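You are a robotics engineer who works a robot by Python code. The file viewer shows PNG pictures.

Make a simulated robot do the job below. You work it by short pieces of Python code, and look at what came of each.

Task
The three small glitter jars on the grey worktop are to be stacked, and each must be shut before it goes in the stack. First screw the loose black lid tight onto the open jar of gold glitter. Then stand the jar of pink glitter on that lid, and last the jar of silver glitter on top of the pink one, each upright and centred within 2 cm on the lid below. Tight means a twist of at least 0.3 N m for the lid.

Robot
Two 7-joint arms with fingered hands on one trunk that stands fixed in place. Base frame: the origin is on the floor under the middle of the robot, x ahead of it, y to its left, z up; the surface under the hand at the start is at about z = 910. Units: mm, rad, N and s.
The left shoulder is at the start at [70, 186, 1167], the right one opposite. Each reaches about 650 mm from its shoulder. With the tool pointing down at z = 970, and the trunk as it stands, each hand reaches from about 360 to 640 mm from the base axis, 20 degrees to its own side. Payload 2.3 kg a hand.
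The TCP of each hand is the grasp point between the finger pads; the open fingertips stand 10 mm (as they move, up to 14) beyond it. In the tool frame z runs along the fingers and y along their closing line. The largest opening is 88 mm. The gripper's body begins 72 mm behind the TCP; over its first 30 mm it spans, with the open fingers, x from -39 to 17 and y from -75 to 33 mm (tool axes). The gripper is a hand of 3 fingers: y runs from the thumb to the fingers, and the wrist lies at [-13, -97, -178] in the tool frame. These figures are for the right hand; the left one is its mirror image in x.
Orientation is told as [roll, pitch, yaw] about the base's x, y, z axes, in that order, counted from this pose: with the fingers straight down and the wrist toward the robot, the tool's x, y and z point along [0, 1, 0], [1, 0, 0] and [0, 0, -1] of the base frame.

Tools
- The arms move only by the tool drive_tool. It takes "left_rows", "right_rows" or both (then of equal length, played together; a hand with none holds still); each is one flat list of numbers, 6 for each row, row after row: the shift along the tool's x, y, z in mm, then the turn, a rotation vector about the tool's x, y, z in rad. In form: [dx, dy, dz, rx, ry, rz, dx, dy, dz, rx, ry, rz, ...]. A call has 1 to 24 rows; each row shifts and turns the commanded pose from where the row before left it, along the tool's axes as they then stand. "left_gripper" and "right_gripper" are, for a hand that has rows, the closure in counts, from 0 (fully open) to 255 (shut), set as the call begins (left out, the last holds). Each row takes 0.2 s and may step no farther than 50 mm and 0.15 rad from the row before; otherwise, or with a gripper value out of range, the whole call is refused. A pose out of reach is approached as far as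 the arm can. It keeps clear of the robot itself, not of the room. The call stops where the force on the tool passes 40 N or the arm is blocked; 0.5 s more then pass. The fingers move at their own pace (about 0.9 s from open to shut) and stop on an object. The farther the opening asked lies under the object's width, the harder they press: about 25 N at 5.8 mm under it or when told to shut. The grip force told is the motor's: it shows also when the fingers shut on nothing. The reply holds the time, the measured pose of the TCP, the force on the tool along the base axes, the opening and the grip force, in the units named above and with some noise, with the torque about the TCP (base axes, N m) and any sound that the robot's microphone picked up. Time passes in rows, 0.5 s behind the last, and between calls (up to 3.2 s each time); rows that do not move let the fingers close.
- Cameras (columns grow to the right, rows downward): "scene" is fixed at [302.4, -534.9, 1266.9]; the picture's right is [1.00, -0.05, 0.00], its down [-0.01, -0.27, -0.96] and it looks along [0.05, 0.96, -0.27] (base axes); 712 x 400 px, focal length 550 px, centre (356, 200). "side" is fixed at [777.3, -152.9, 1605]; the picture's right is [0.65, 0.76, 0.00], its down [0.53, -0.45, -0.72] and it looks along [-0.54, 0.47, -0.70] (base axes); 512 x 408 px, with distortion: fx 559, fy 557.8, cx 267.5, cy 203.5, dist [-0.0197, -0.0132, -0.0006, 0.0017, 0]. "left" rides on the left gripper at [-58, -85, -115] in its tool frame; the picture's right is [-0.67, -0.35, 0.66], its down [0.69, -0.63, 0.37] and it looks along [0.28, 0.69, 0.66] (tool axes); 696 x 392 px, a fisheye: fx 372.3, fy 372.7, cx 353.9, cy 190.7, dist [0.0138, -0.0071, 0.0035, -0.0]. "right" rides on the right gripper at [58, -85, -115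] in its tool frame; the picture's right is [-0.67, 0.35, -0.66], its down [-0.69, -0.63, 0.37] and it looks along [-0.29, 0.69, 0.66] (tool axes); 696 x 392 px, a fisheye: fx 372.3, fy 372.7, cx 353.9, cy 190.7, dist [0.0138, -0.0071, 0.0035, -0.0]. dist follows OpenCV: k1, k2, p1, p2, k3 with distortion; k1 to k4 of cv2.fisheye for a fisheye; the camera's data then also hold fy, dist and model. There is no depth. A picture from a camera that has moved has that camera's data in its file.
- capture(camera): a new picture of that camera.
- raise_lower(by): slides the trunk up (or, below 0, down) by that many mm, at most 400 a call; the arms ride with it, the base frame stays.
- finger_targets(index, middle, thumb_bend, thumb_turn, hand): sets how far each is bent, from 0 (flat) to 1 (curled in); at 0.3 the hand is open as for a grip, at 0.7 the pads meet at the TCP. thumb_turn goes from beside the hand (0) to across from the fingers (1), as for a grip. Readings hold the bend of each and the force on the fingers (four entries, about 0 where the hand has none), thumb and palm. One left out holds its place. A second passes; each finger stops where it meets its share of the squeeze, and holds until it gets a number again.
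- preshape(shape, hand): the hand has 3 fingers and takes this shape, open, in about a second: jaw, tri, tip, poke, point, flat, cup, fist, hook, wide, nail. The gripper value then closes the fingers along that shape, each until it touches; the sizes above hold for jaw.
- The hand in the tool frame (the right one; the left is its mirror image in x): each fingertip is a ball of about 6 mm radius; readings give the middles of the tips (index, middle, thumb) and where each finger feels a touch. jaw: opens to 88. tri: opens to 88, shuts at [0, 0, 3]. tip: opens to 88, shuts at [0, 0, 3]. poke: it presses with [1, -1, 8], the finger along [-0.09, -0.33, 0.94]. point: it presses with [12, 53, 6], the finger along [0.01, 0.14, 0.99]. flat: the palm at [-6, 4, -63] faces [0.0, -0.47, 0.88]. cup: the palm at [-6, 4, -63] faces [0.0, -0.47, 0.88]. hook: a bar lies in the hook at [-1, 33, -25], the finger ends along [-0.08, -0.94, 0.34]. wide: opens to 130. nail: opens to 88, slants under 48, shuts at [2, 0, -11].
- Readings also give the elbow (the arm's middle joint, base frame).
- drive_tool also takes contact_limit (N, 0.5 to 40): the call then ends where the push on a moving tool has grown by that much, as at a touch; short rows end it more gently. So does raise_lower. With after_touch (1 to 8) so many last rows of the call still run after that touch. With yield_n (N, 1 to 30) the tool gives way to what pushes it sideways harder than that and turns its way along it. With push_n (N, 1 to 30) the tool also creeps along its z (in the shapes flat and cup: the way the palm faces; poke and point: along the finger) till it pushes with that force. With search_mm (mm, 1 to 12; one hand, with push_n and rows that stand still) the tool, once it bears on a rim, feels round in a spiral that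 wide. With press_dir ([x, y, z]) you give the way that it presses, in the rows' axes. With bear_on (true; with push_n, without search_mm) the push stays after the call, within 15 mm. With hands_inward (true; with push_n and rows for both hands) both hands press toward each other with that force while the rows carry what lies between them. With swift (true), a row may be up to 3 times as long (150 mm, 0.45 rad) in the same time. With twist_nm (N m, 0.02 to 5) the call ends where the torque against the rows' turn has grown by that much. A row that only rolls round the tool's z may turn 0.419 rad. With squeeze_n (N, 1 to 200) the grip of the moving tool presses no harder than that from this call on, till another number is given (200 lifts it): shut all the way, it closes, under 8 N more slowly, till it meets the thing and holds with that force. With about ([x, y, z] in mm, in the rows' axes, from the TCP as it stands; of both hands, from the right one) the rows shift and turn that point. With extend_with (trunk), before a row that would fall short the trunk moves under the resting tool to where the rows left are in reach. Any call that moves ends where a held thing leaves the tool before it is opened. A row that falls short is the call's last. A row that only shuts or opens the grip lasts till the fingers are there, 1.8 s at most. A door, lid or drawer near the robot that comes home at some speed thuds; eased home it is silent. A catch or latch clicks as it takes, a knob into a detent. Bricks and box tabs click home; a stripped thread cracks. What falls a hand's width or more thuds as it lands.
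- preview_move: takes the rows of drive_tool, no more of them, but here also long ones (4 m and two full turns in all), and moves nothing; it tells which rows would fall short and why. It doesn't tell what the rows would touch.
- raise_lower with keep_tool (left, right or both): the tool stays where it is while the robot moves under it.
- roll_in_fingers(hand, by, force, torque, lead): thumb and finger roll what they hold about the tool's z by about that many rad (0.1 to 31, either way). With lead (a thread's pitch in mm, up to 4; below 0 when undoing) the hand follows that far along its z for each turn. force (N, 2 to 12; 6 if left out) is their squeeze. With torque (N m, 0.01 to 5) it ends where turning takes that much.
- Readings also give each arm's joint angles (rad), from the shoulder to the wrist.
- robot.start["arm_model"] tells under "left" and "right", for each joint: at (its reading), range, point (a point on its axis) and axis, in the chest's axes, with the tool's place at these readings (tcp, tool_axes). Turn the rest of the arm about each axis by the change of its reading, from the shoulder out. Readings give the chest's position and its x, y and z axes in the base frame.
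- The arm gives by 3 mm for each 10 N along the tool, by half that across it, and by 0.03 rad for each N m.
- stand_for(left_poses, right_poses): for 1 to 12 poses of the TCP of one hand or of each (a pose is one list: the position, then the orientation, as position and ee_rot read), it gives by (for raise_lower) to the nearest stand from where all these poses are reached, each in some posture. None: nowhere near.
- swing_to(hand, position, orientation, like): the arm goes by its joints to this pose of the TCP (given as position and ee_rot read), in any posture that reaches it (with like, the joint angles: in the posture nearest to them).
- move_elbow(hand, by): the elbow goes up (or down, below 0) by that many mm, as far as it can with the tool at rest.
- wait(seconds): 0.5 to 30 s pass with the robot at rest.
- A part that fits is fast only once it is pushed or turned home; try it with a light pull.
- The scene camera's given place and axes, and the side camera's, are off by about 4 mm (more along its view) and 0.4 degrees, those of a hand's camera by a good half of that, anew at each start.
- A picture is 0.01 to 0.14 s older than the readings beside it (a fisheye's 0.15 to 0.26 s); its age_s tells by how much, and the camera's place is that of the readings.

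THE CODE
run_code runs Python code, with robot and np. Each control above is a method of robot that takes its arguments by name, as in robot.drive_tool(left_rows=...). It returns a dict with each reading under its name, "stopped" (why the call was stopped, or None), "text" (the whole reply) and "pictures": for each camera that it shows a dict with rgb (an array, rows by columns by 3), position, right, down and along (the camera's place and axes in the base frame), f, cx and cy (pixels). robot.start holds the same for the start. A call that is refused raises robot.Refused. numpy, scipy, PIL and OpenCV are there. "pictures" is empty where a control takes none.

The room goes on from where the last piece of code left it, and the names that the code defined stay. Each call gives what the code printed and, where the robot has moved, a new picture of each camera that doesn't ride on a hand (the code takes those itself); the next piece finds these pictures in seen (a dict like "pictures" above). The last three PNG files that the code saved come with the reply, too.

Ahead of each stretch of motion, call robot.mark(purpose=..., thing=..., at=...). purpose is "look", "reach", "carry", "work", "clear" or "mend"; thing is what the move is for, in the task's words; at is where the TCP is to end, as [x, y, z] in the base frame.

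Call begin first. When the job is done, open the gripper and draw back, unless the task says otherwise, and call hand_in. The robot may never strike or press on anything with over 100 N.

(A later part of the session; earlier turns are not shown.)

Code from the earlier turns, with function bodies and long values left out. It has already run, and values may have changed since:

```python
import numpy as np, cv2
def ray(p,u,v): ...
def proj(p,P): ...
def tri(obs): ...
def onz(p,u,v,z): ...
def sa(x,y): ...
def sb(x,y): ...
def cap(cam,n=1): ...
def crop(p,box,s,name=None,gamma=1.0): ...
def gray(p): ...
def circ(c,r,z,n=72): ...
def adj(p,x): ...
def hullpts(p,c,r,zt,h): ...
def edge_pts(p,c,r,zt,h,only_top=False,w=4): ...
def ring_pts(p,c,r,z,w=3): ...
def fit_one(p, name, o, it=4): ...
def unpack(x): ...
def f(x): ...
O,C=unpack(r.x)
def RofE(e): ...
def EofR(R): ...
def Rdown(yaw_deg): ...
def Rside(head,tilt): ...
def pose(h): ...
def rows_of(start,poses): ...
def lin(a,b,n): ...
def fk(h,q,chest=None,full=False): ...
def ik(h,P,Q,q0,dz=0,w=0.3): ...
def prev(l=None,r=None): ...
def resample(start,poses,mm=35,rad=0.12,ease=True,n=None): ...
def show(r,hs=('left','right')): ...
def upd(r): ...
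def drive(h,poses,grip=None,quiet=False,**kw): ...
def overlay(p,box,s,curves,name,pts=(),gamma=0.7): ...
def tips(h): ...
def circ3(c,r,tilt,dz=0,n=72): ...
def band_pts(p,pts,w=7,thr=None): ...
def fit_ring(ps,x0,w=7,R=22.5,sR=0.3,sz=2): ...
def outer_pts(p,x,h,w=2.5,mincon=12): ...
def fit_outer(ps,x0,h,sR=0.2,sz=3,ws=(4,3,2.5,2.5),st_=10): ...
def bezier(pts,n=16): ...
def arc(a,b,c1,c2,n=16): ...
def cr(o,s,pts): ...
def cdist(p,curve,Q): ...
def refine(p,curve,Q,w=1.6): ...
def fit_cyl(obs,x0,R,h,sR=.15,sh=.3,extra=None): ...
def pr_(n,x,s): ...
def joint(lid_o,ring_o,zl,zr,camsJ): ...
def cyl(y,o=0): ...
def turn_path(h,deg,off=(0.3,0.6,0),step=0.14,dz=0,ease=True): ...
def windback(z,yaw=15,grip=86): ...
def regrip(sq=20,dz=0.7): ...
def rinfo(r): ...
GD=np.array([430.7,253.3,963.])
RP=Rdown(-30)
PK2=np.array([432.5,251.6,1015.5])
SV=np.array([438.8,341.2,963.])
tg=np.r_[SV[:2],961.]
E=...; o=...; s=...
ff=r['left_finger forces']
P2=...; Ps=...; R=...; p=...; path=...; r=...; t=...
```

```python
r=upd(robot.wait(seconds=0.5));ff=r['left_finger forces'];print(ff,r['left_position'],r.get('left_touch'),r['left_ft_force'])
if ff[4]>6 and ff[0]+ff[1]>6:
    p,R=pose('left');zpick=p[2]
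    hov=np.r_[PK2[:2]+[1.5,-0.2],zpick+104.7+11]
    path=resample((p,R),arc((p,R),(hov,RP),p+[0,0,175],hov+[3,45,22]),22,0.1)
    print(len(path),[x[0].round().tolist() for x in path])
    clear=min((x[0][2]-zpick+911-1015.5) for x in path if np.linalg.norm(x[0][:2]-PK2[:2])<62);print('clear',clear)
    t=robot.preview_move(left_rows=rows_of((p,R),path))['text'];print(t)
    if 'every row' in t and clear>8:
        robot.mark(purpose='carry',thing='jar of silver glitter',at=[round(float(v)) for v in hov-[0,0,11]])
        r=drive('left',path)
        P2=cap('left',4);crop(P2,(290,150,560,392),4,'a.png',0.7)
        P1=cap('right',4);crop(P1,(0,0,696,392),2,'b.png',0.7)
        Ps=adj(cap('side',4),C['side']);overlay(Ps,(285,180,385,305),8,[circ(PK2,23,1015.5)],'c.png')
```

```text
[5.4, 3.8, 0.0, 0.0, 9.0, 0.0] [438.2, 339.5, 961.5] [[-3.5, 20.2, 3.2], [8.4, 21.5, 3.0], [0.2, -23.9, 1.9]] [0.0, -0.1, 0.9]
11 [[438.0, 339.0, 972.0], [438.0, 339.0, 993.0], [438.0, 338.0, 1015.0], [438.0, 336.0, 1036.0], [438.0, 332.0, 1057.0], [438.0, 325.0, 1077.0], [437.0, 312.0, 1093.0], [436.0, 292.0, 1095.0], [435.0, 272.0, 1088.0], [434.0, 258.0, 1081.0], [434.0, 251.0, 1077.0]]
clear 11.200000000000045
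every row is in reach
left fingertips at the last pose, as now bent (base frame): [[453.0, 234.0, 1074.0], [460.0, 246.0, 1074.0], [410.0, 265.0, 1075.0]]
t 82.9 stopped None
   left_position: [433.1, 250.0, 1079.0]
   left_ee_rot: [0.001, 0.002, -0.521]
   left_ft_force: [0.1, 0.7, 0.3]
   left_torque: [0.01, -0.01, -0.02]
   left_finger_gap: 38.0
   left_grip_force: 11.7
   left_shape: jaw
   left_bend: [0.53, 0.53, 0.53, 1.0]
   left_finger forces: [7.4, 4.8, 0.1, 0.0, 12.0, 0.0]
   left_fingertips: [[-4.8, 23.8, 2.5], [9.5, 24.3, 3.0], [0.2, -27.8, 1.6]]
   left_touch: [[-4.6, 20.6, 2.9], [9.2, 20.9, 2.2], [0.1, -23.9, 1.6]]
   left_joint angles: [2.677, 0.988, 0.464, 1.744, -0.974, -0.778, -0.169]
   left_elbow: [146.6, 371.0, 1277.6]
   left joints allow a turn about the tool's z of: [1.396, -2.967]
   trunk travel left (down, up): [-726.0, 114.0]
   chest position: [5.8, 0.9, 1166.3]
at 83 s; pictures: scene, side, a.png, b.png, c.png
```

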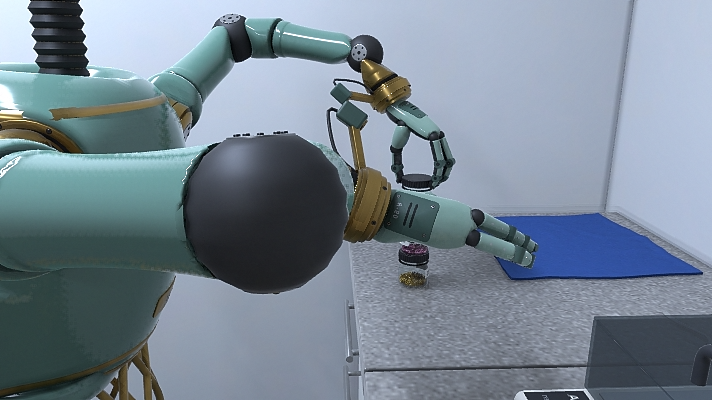

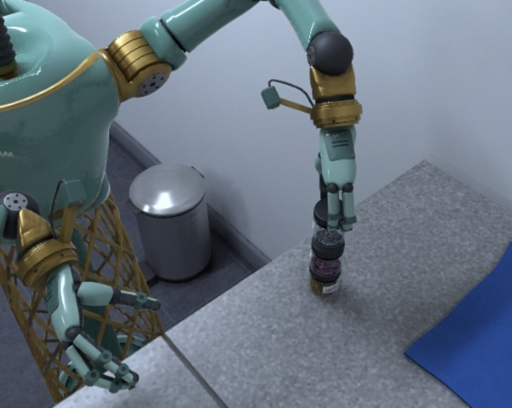

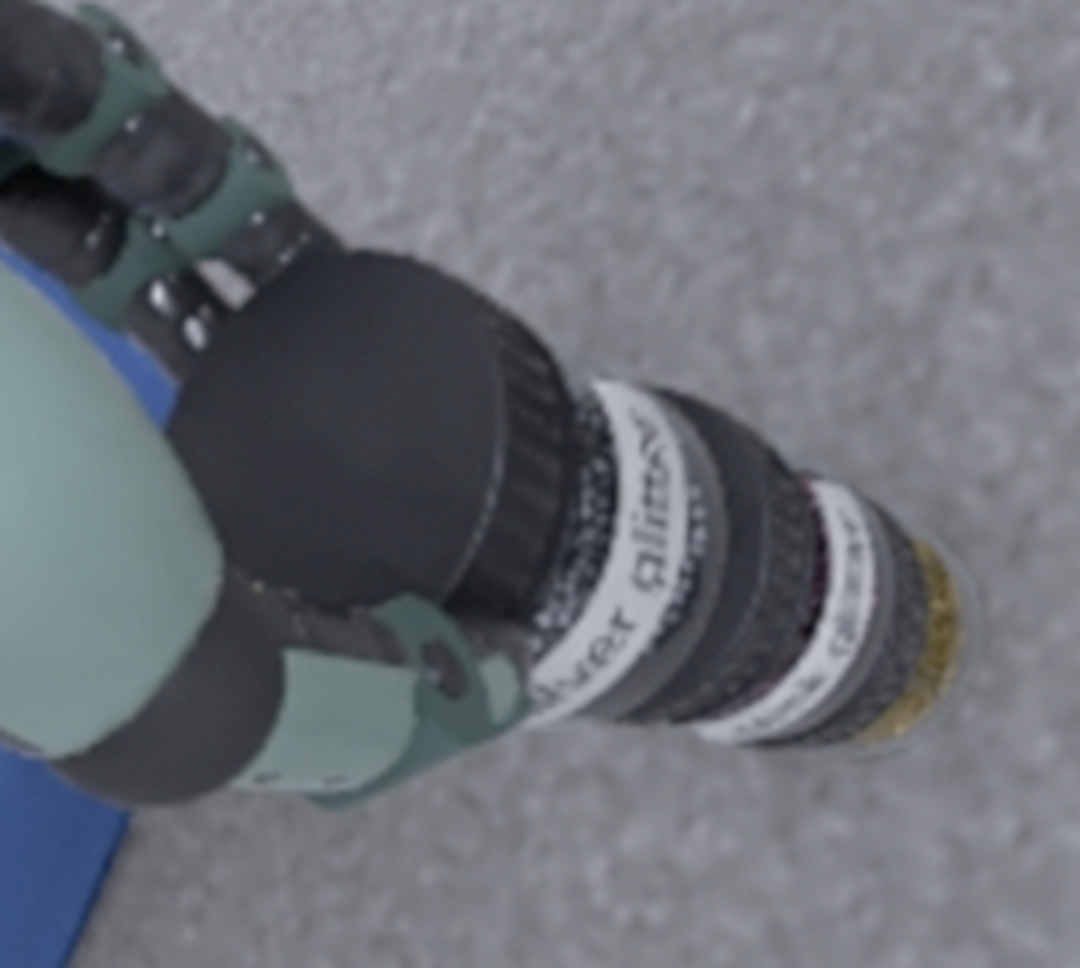

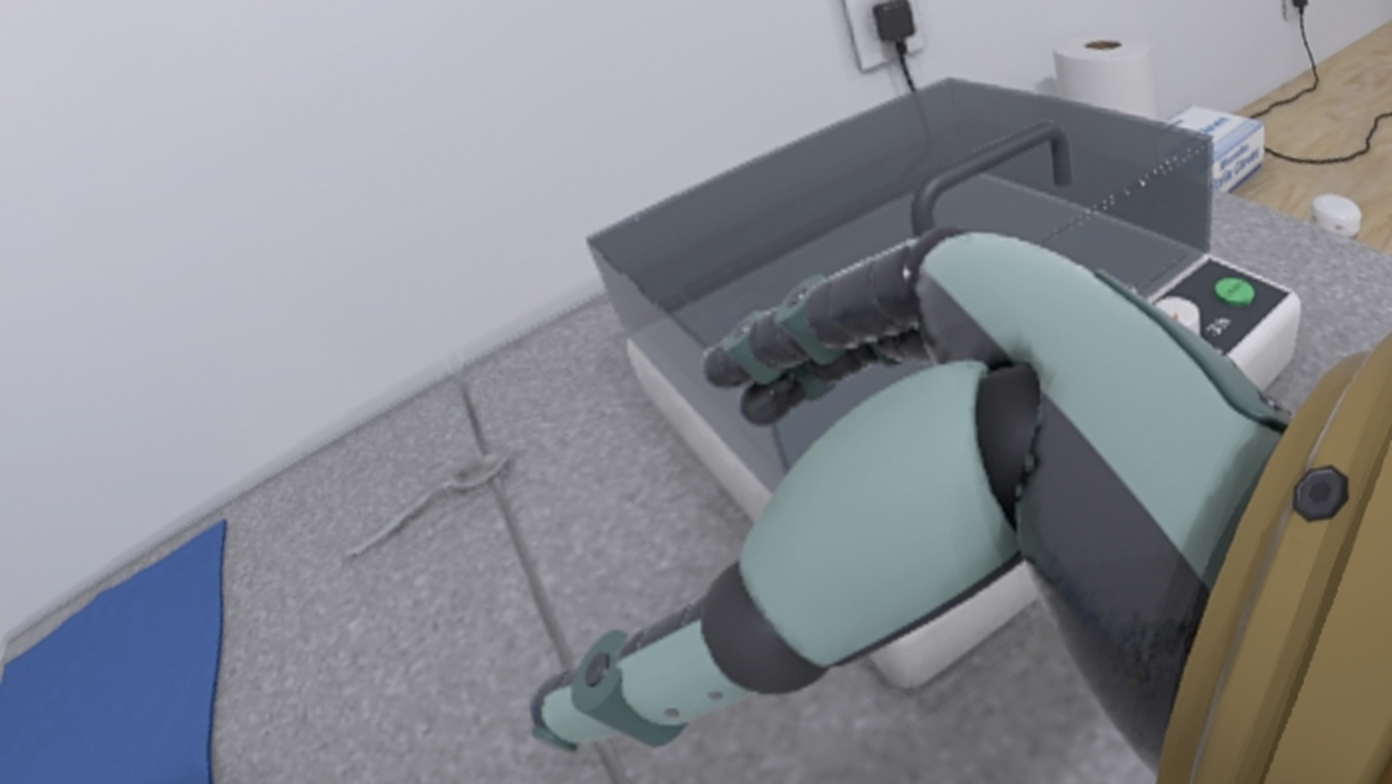

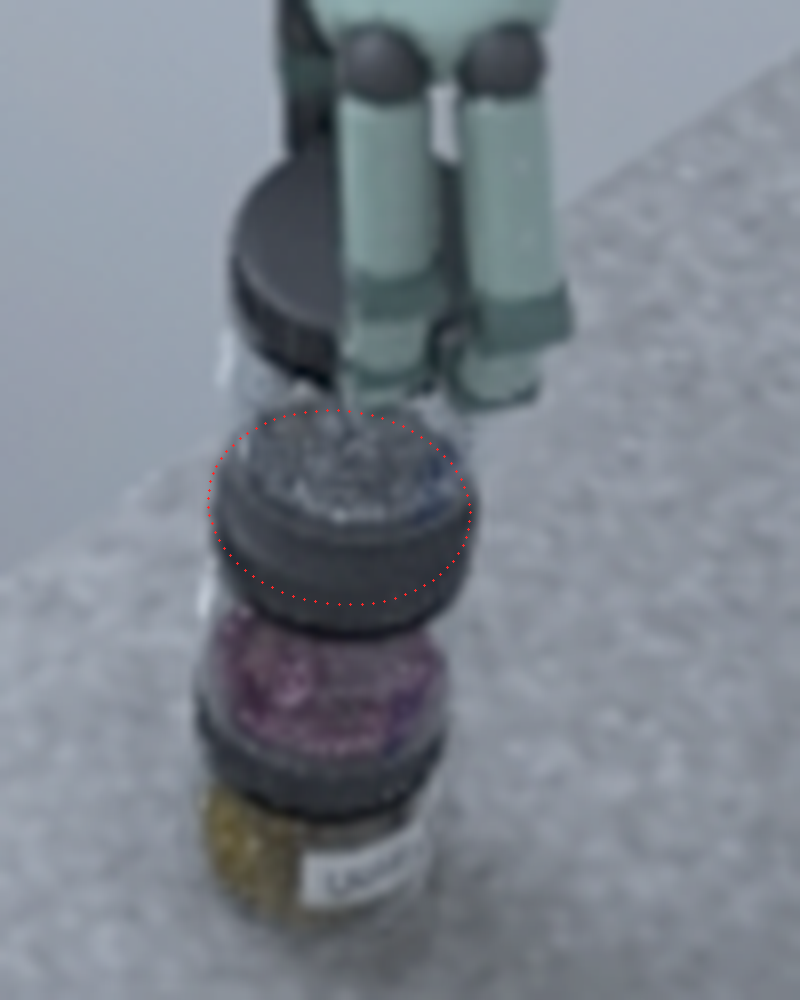

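```python
p,R=pose('left');d=np.array([1.0,0.8,0])
path=[(p+d*min(1,k)-[0,0,dz],R) for k,dz in ((.6,2.5),(1,5.5),(1,8),(1,9.5),(1,10.8),(1,12),(1,13),(1,14),(1,15),(1,16),(1,17))]
r=drive('left',path,contact_limit=2.5)
P2=cap('left',4);crop(P2,(290,150,560,392),4,'a.png',0.7)
Ps=adj(cap('side',4),C['side']);overlay(Ps,(285,180,385,305),8,[],'c.png')
```

```text
t 84.9 stopped stopped in row 8 (left hand): the force on the tool changed by as much as was asked; the commanded pose now lies on the row's line, as far along as the tool got
   left_position: [435.9, 251.5, 1067.2]
   left_ee_rot: [-0.001, 0.002, -0.521]
   left_ft_force: [0.1, -0.6, 0.9]
   left_torque: [0.01, -0.07, -0.04]
   left_finger_gap: 38.3
   left_grip_force: 12.0
   left_shape: jaw
   left_bend: [0.54, 0.53, 0.53, 1.0]
   left_finger forces: [7.7, 5.2, 0.1, 0.0, 12.5, 0.0]
   left_fingertips: [[-4.8, 23.8, 2.5], [9.5, 24.3, 3.0], [0.2, -27.8, 1.6]]
   left_touch: [[-4.1, 20.2, 3.1], [8.8, 20.8, 2.9], [0.6, -24.1, 1.1]]
   left_joint angles: [2.653, 0.991, 0.452, 1.751, -0.984, -0.744, -0.173]
   left_elbow: [149.1, 373.4, 1275.5]
   left joints allow a turn about the tool's z of: [1.396, -2.967]
   trunk travel left (down, up): [-725.0, 115.0]
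   chest position: [5.9, 1.0, 1166.3]
   stopped in row 8 (left hand): the force on the tool changed by as much as was asked; the commanded pose now lies on the row's line, as far along as the tool got
at 85 s; pictures: scene, side, a.png, c.png
```

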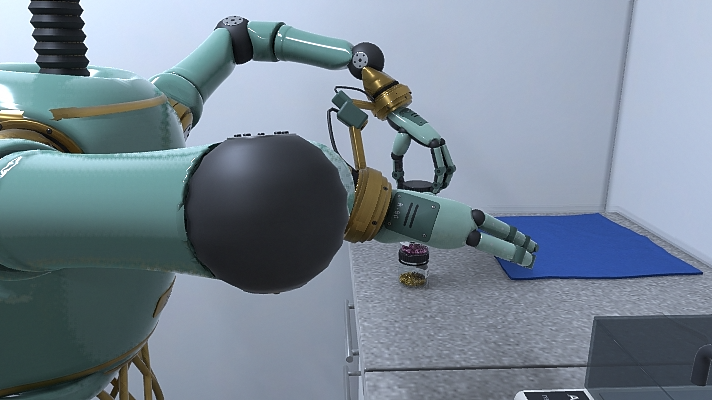

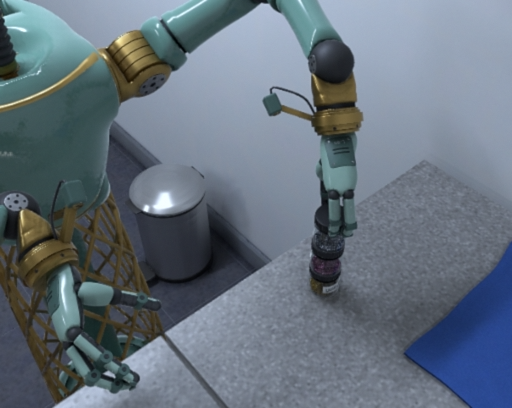

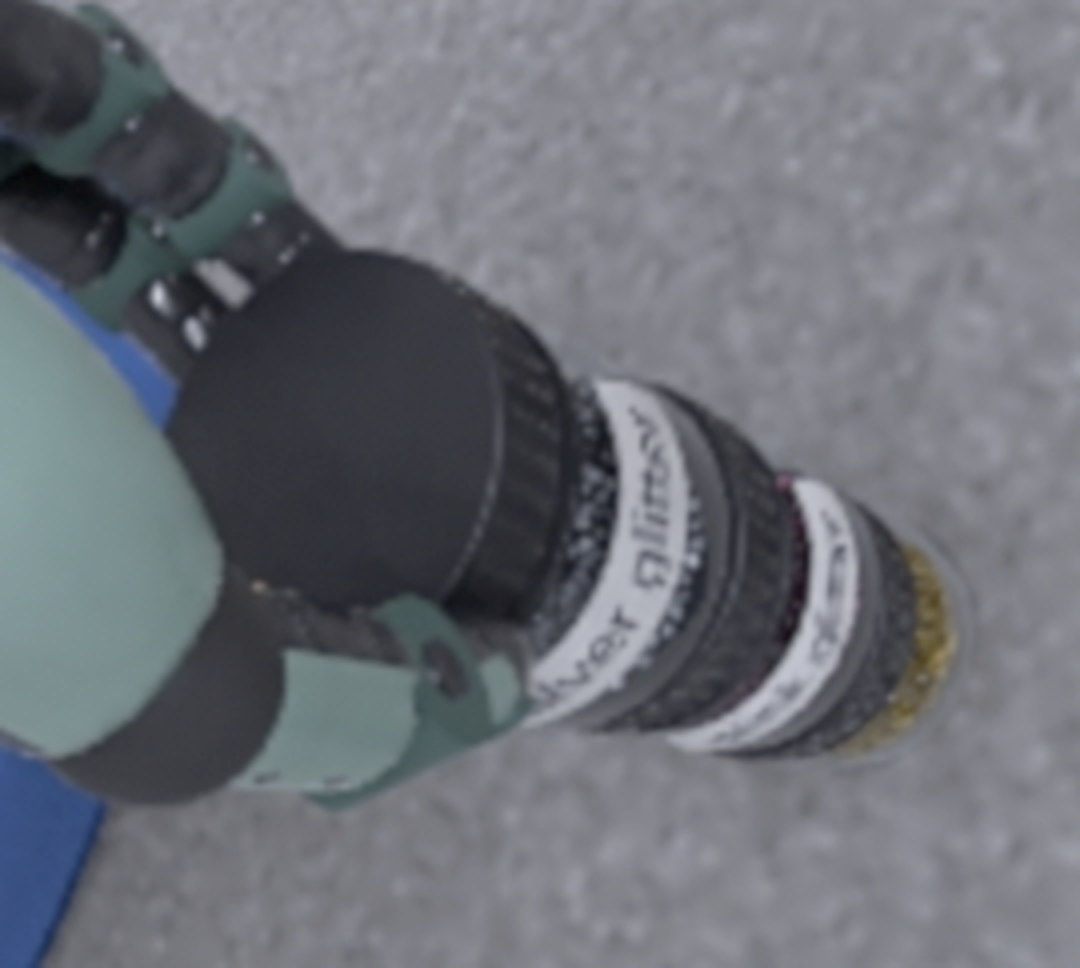

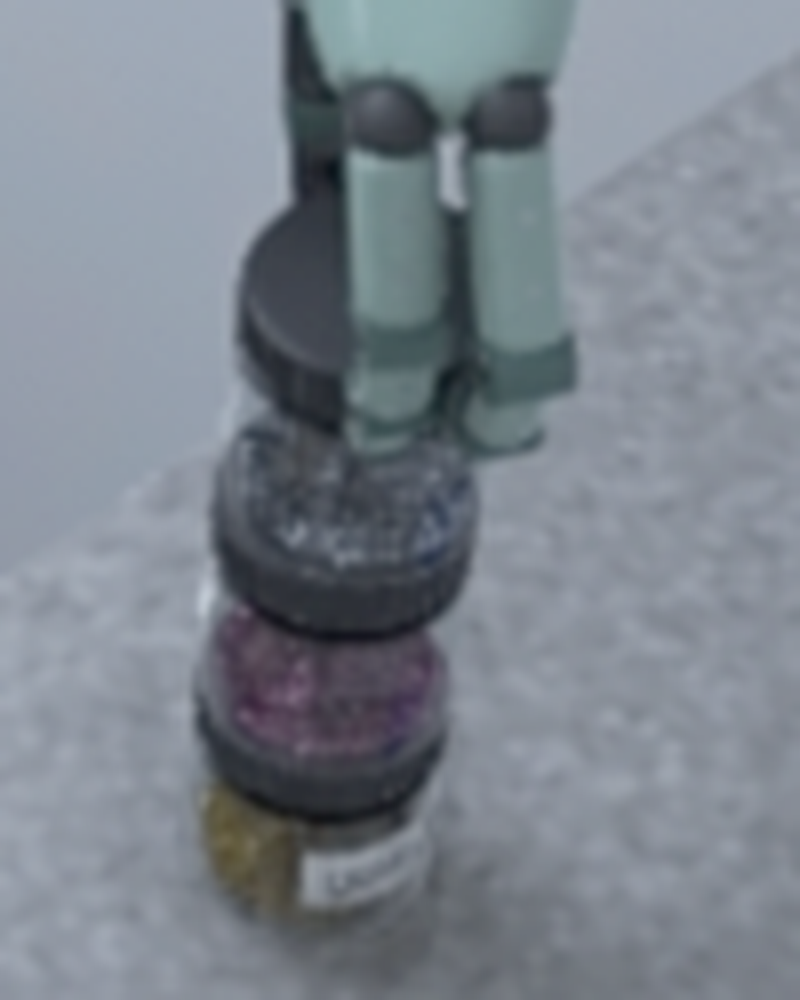

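```python
p,R=pose('left');end=np.array([420,330,1170.])
path=[(p,R)]*3+[(p+[0,0,d],R) for d in (5,15)]+resample((p+[0,0,15],R),arc((p+[0,0,15],R),(end,R),p+[0,0,70],end+[3,-40,-10]),24,0.1)
t=robot.preview_move(left_rows=rows_of((p,R),path))['text'];print(t)
if 'every row' in t:
    robot.mark(purpose='clear',thing='jar of silver glitter',at=[420,330,1170])
    r=drive('left',path,grip=0)
    P2=cap('left',4);crop(P2,(300,0,696,392),3,'a.png',0.7)
    Ps=adj(cap('side',4),C['side']);overlay(Ps,(285,180,385,305),8,[circ(PK2,23,1068)],'c.png')
    Pc=adj(cap('scene',4),C['scene']);overlay(Pc,(370,160,460,300),7,[circ(PK2,23,1068),circ(GD,23,963)],'b.png')
    for cn,pp in (('left',P2),('side',Ps),('scene',Pc)):
        o,E,s=fit_one(pp,'x',[433,252,1068,23,10],it=6);print('silver',cn,np.round(o,1),len(E),round(s,2))
```

```text
every row is in reach
left fingertips at the last pose, as now bent (base frame): [[437.0, 314.0, 1166.0], [444.0, 327.0, 1166.0], [394.0, 344.0, 1167.0]]
t 92.6 stopped None
   left_position: [418.4, 330.7, 1169.5]
   left_ee_rot: [-0.001, 0.002, -0.521]
   left_ft_force: [0.7, 0.9, -0.1]
   left_torque: [0.03, 0.0, 0.01]
   left_finger_gap: 81.8
   left_grip_force: 0.1
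   left_shape: jaw
   left_bend: [0.31, 0.3, 0.34, 0.98]
   left_finger forces: [0.1, 0.0, 0.0, 0.0, 0.1, 0.0]
   left_fingertips: [[-4.5, 47.2, 3.3], [9.4, 50.1, 3.2], [0.7, -51.3, 1.0]]
   left_joint angles: [2.798, 1.007, 0.539, 1.29, -0.784, -1.253, -0.503]
   left_elbow: [134.7, 371.6, 1286.4]
   left joints allow a turn about the tool's z of: [0.698, -2.618]
   trunk travel left (down, up): [-725.0, 115.0]
   chest position: [5.0, 1.7, 1166.7]
silver left [ 433.   255.2 1068.    23.2   10. ] 41 0.15
silver side [ 431.4  256.9 1068.    23.2   10. ] 37 0.09
silver scene [ 435.3  268.2 1068.    22.9   10. ] 37 0.13
at 94 s; pictures: scene, side, a.png, c.png, b.png
```

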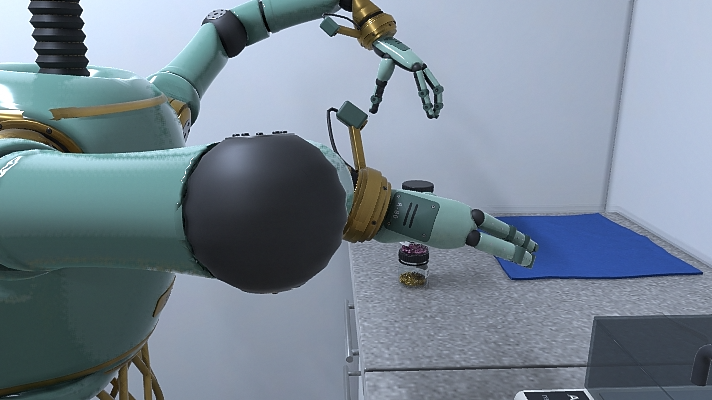

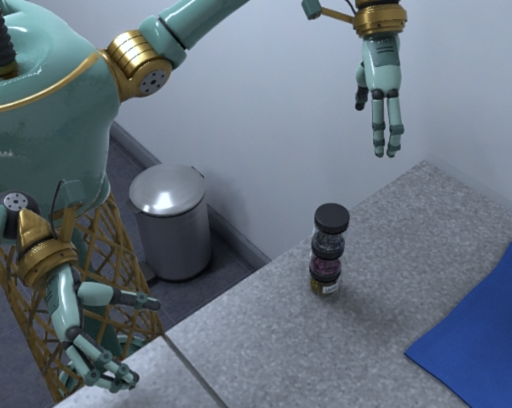

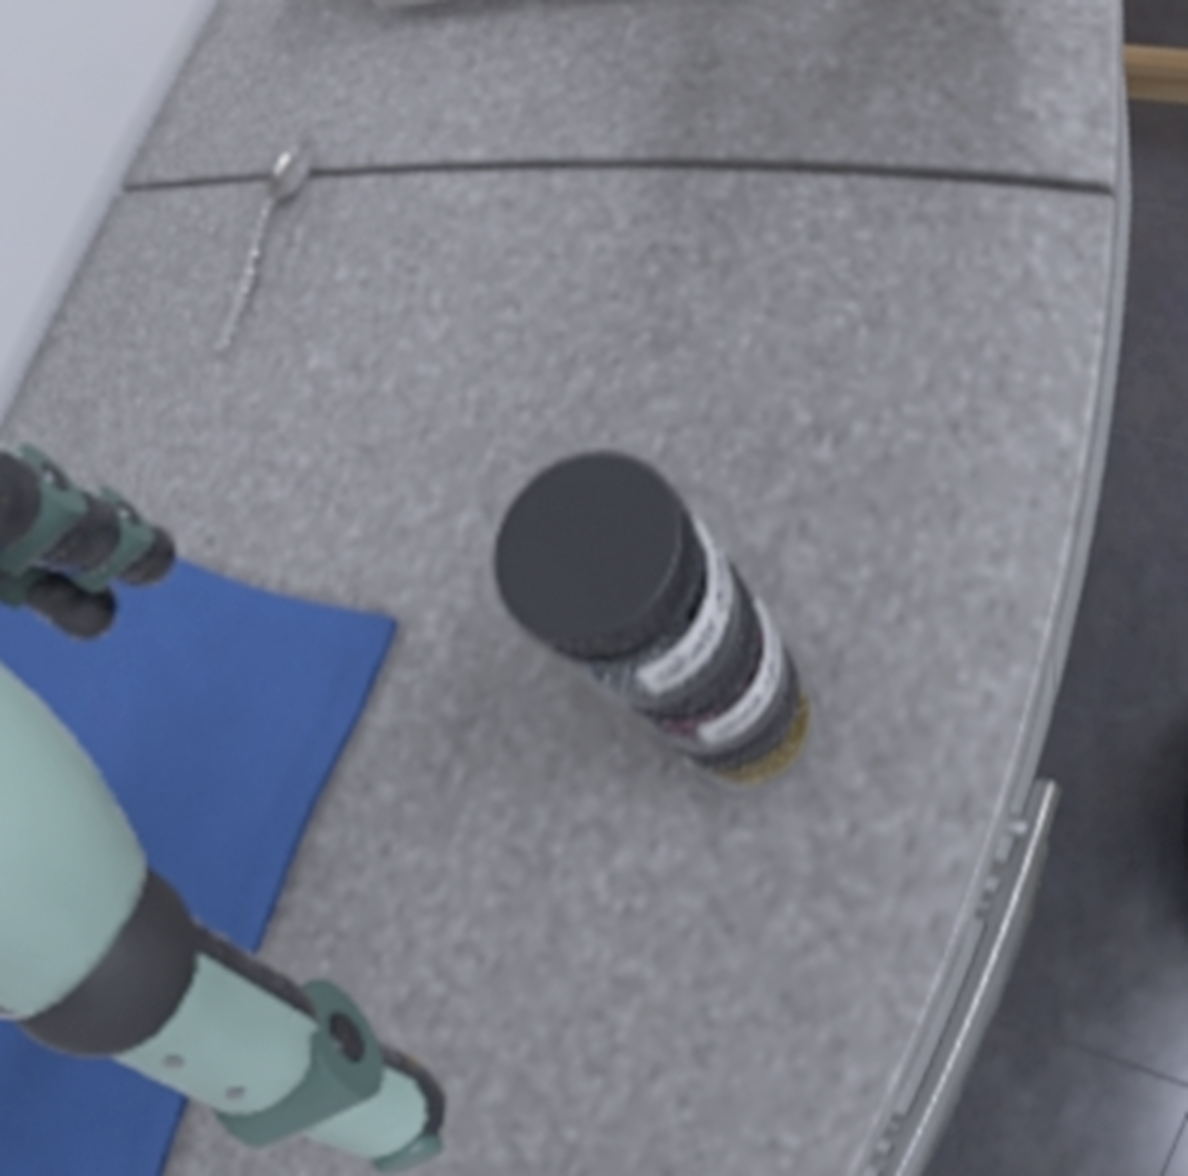

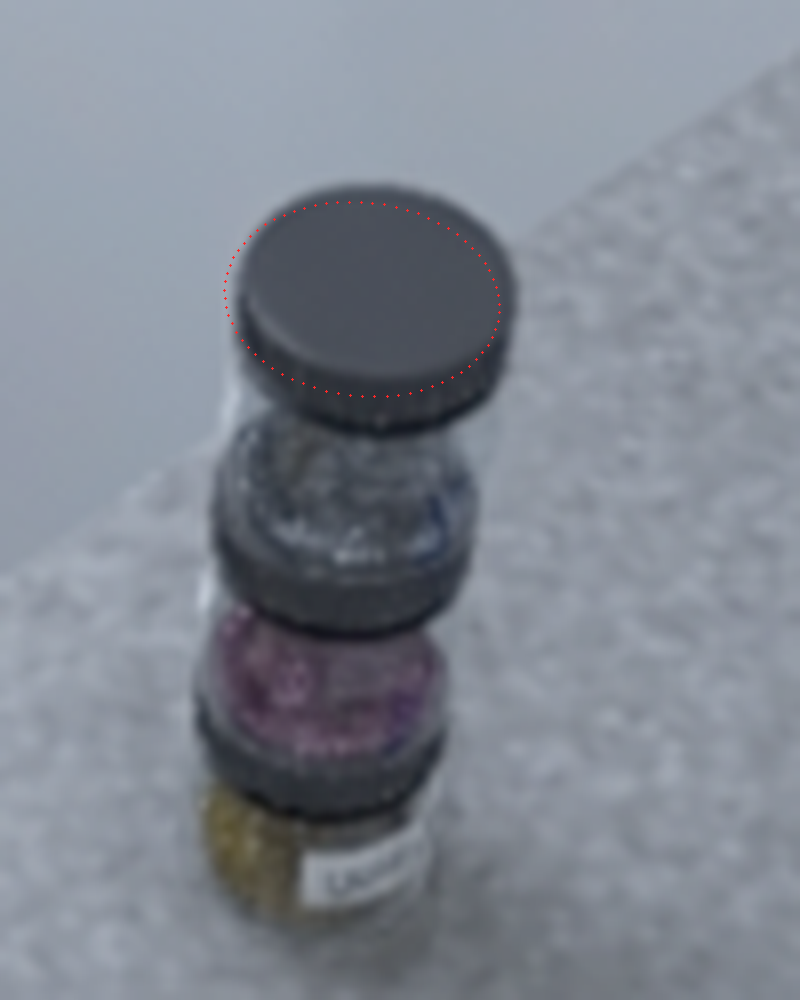

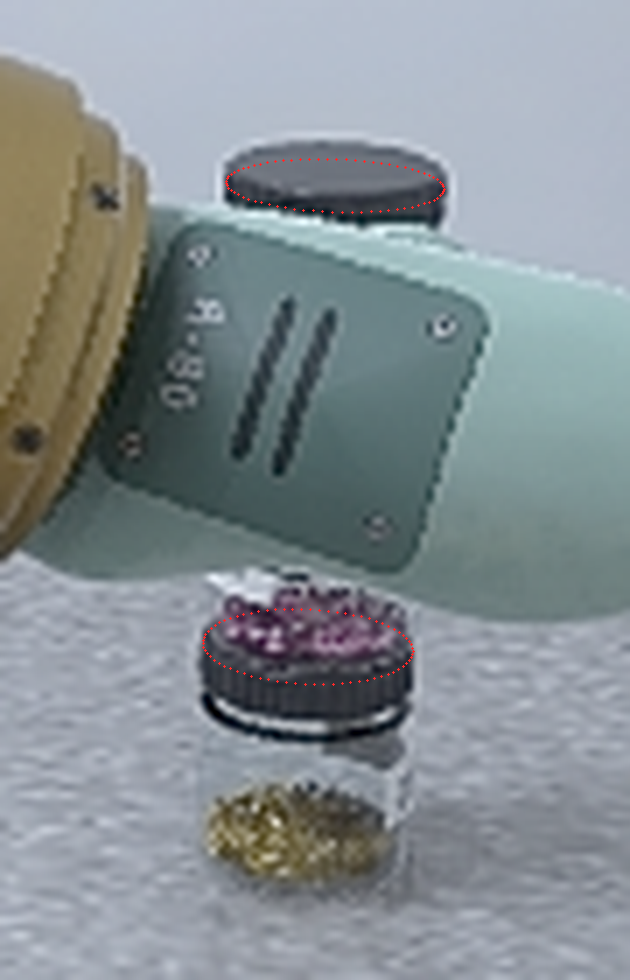

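Request:
hand_in()

```text
Handed in.
```

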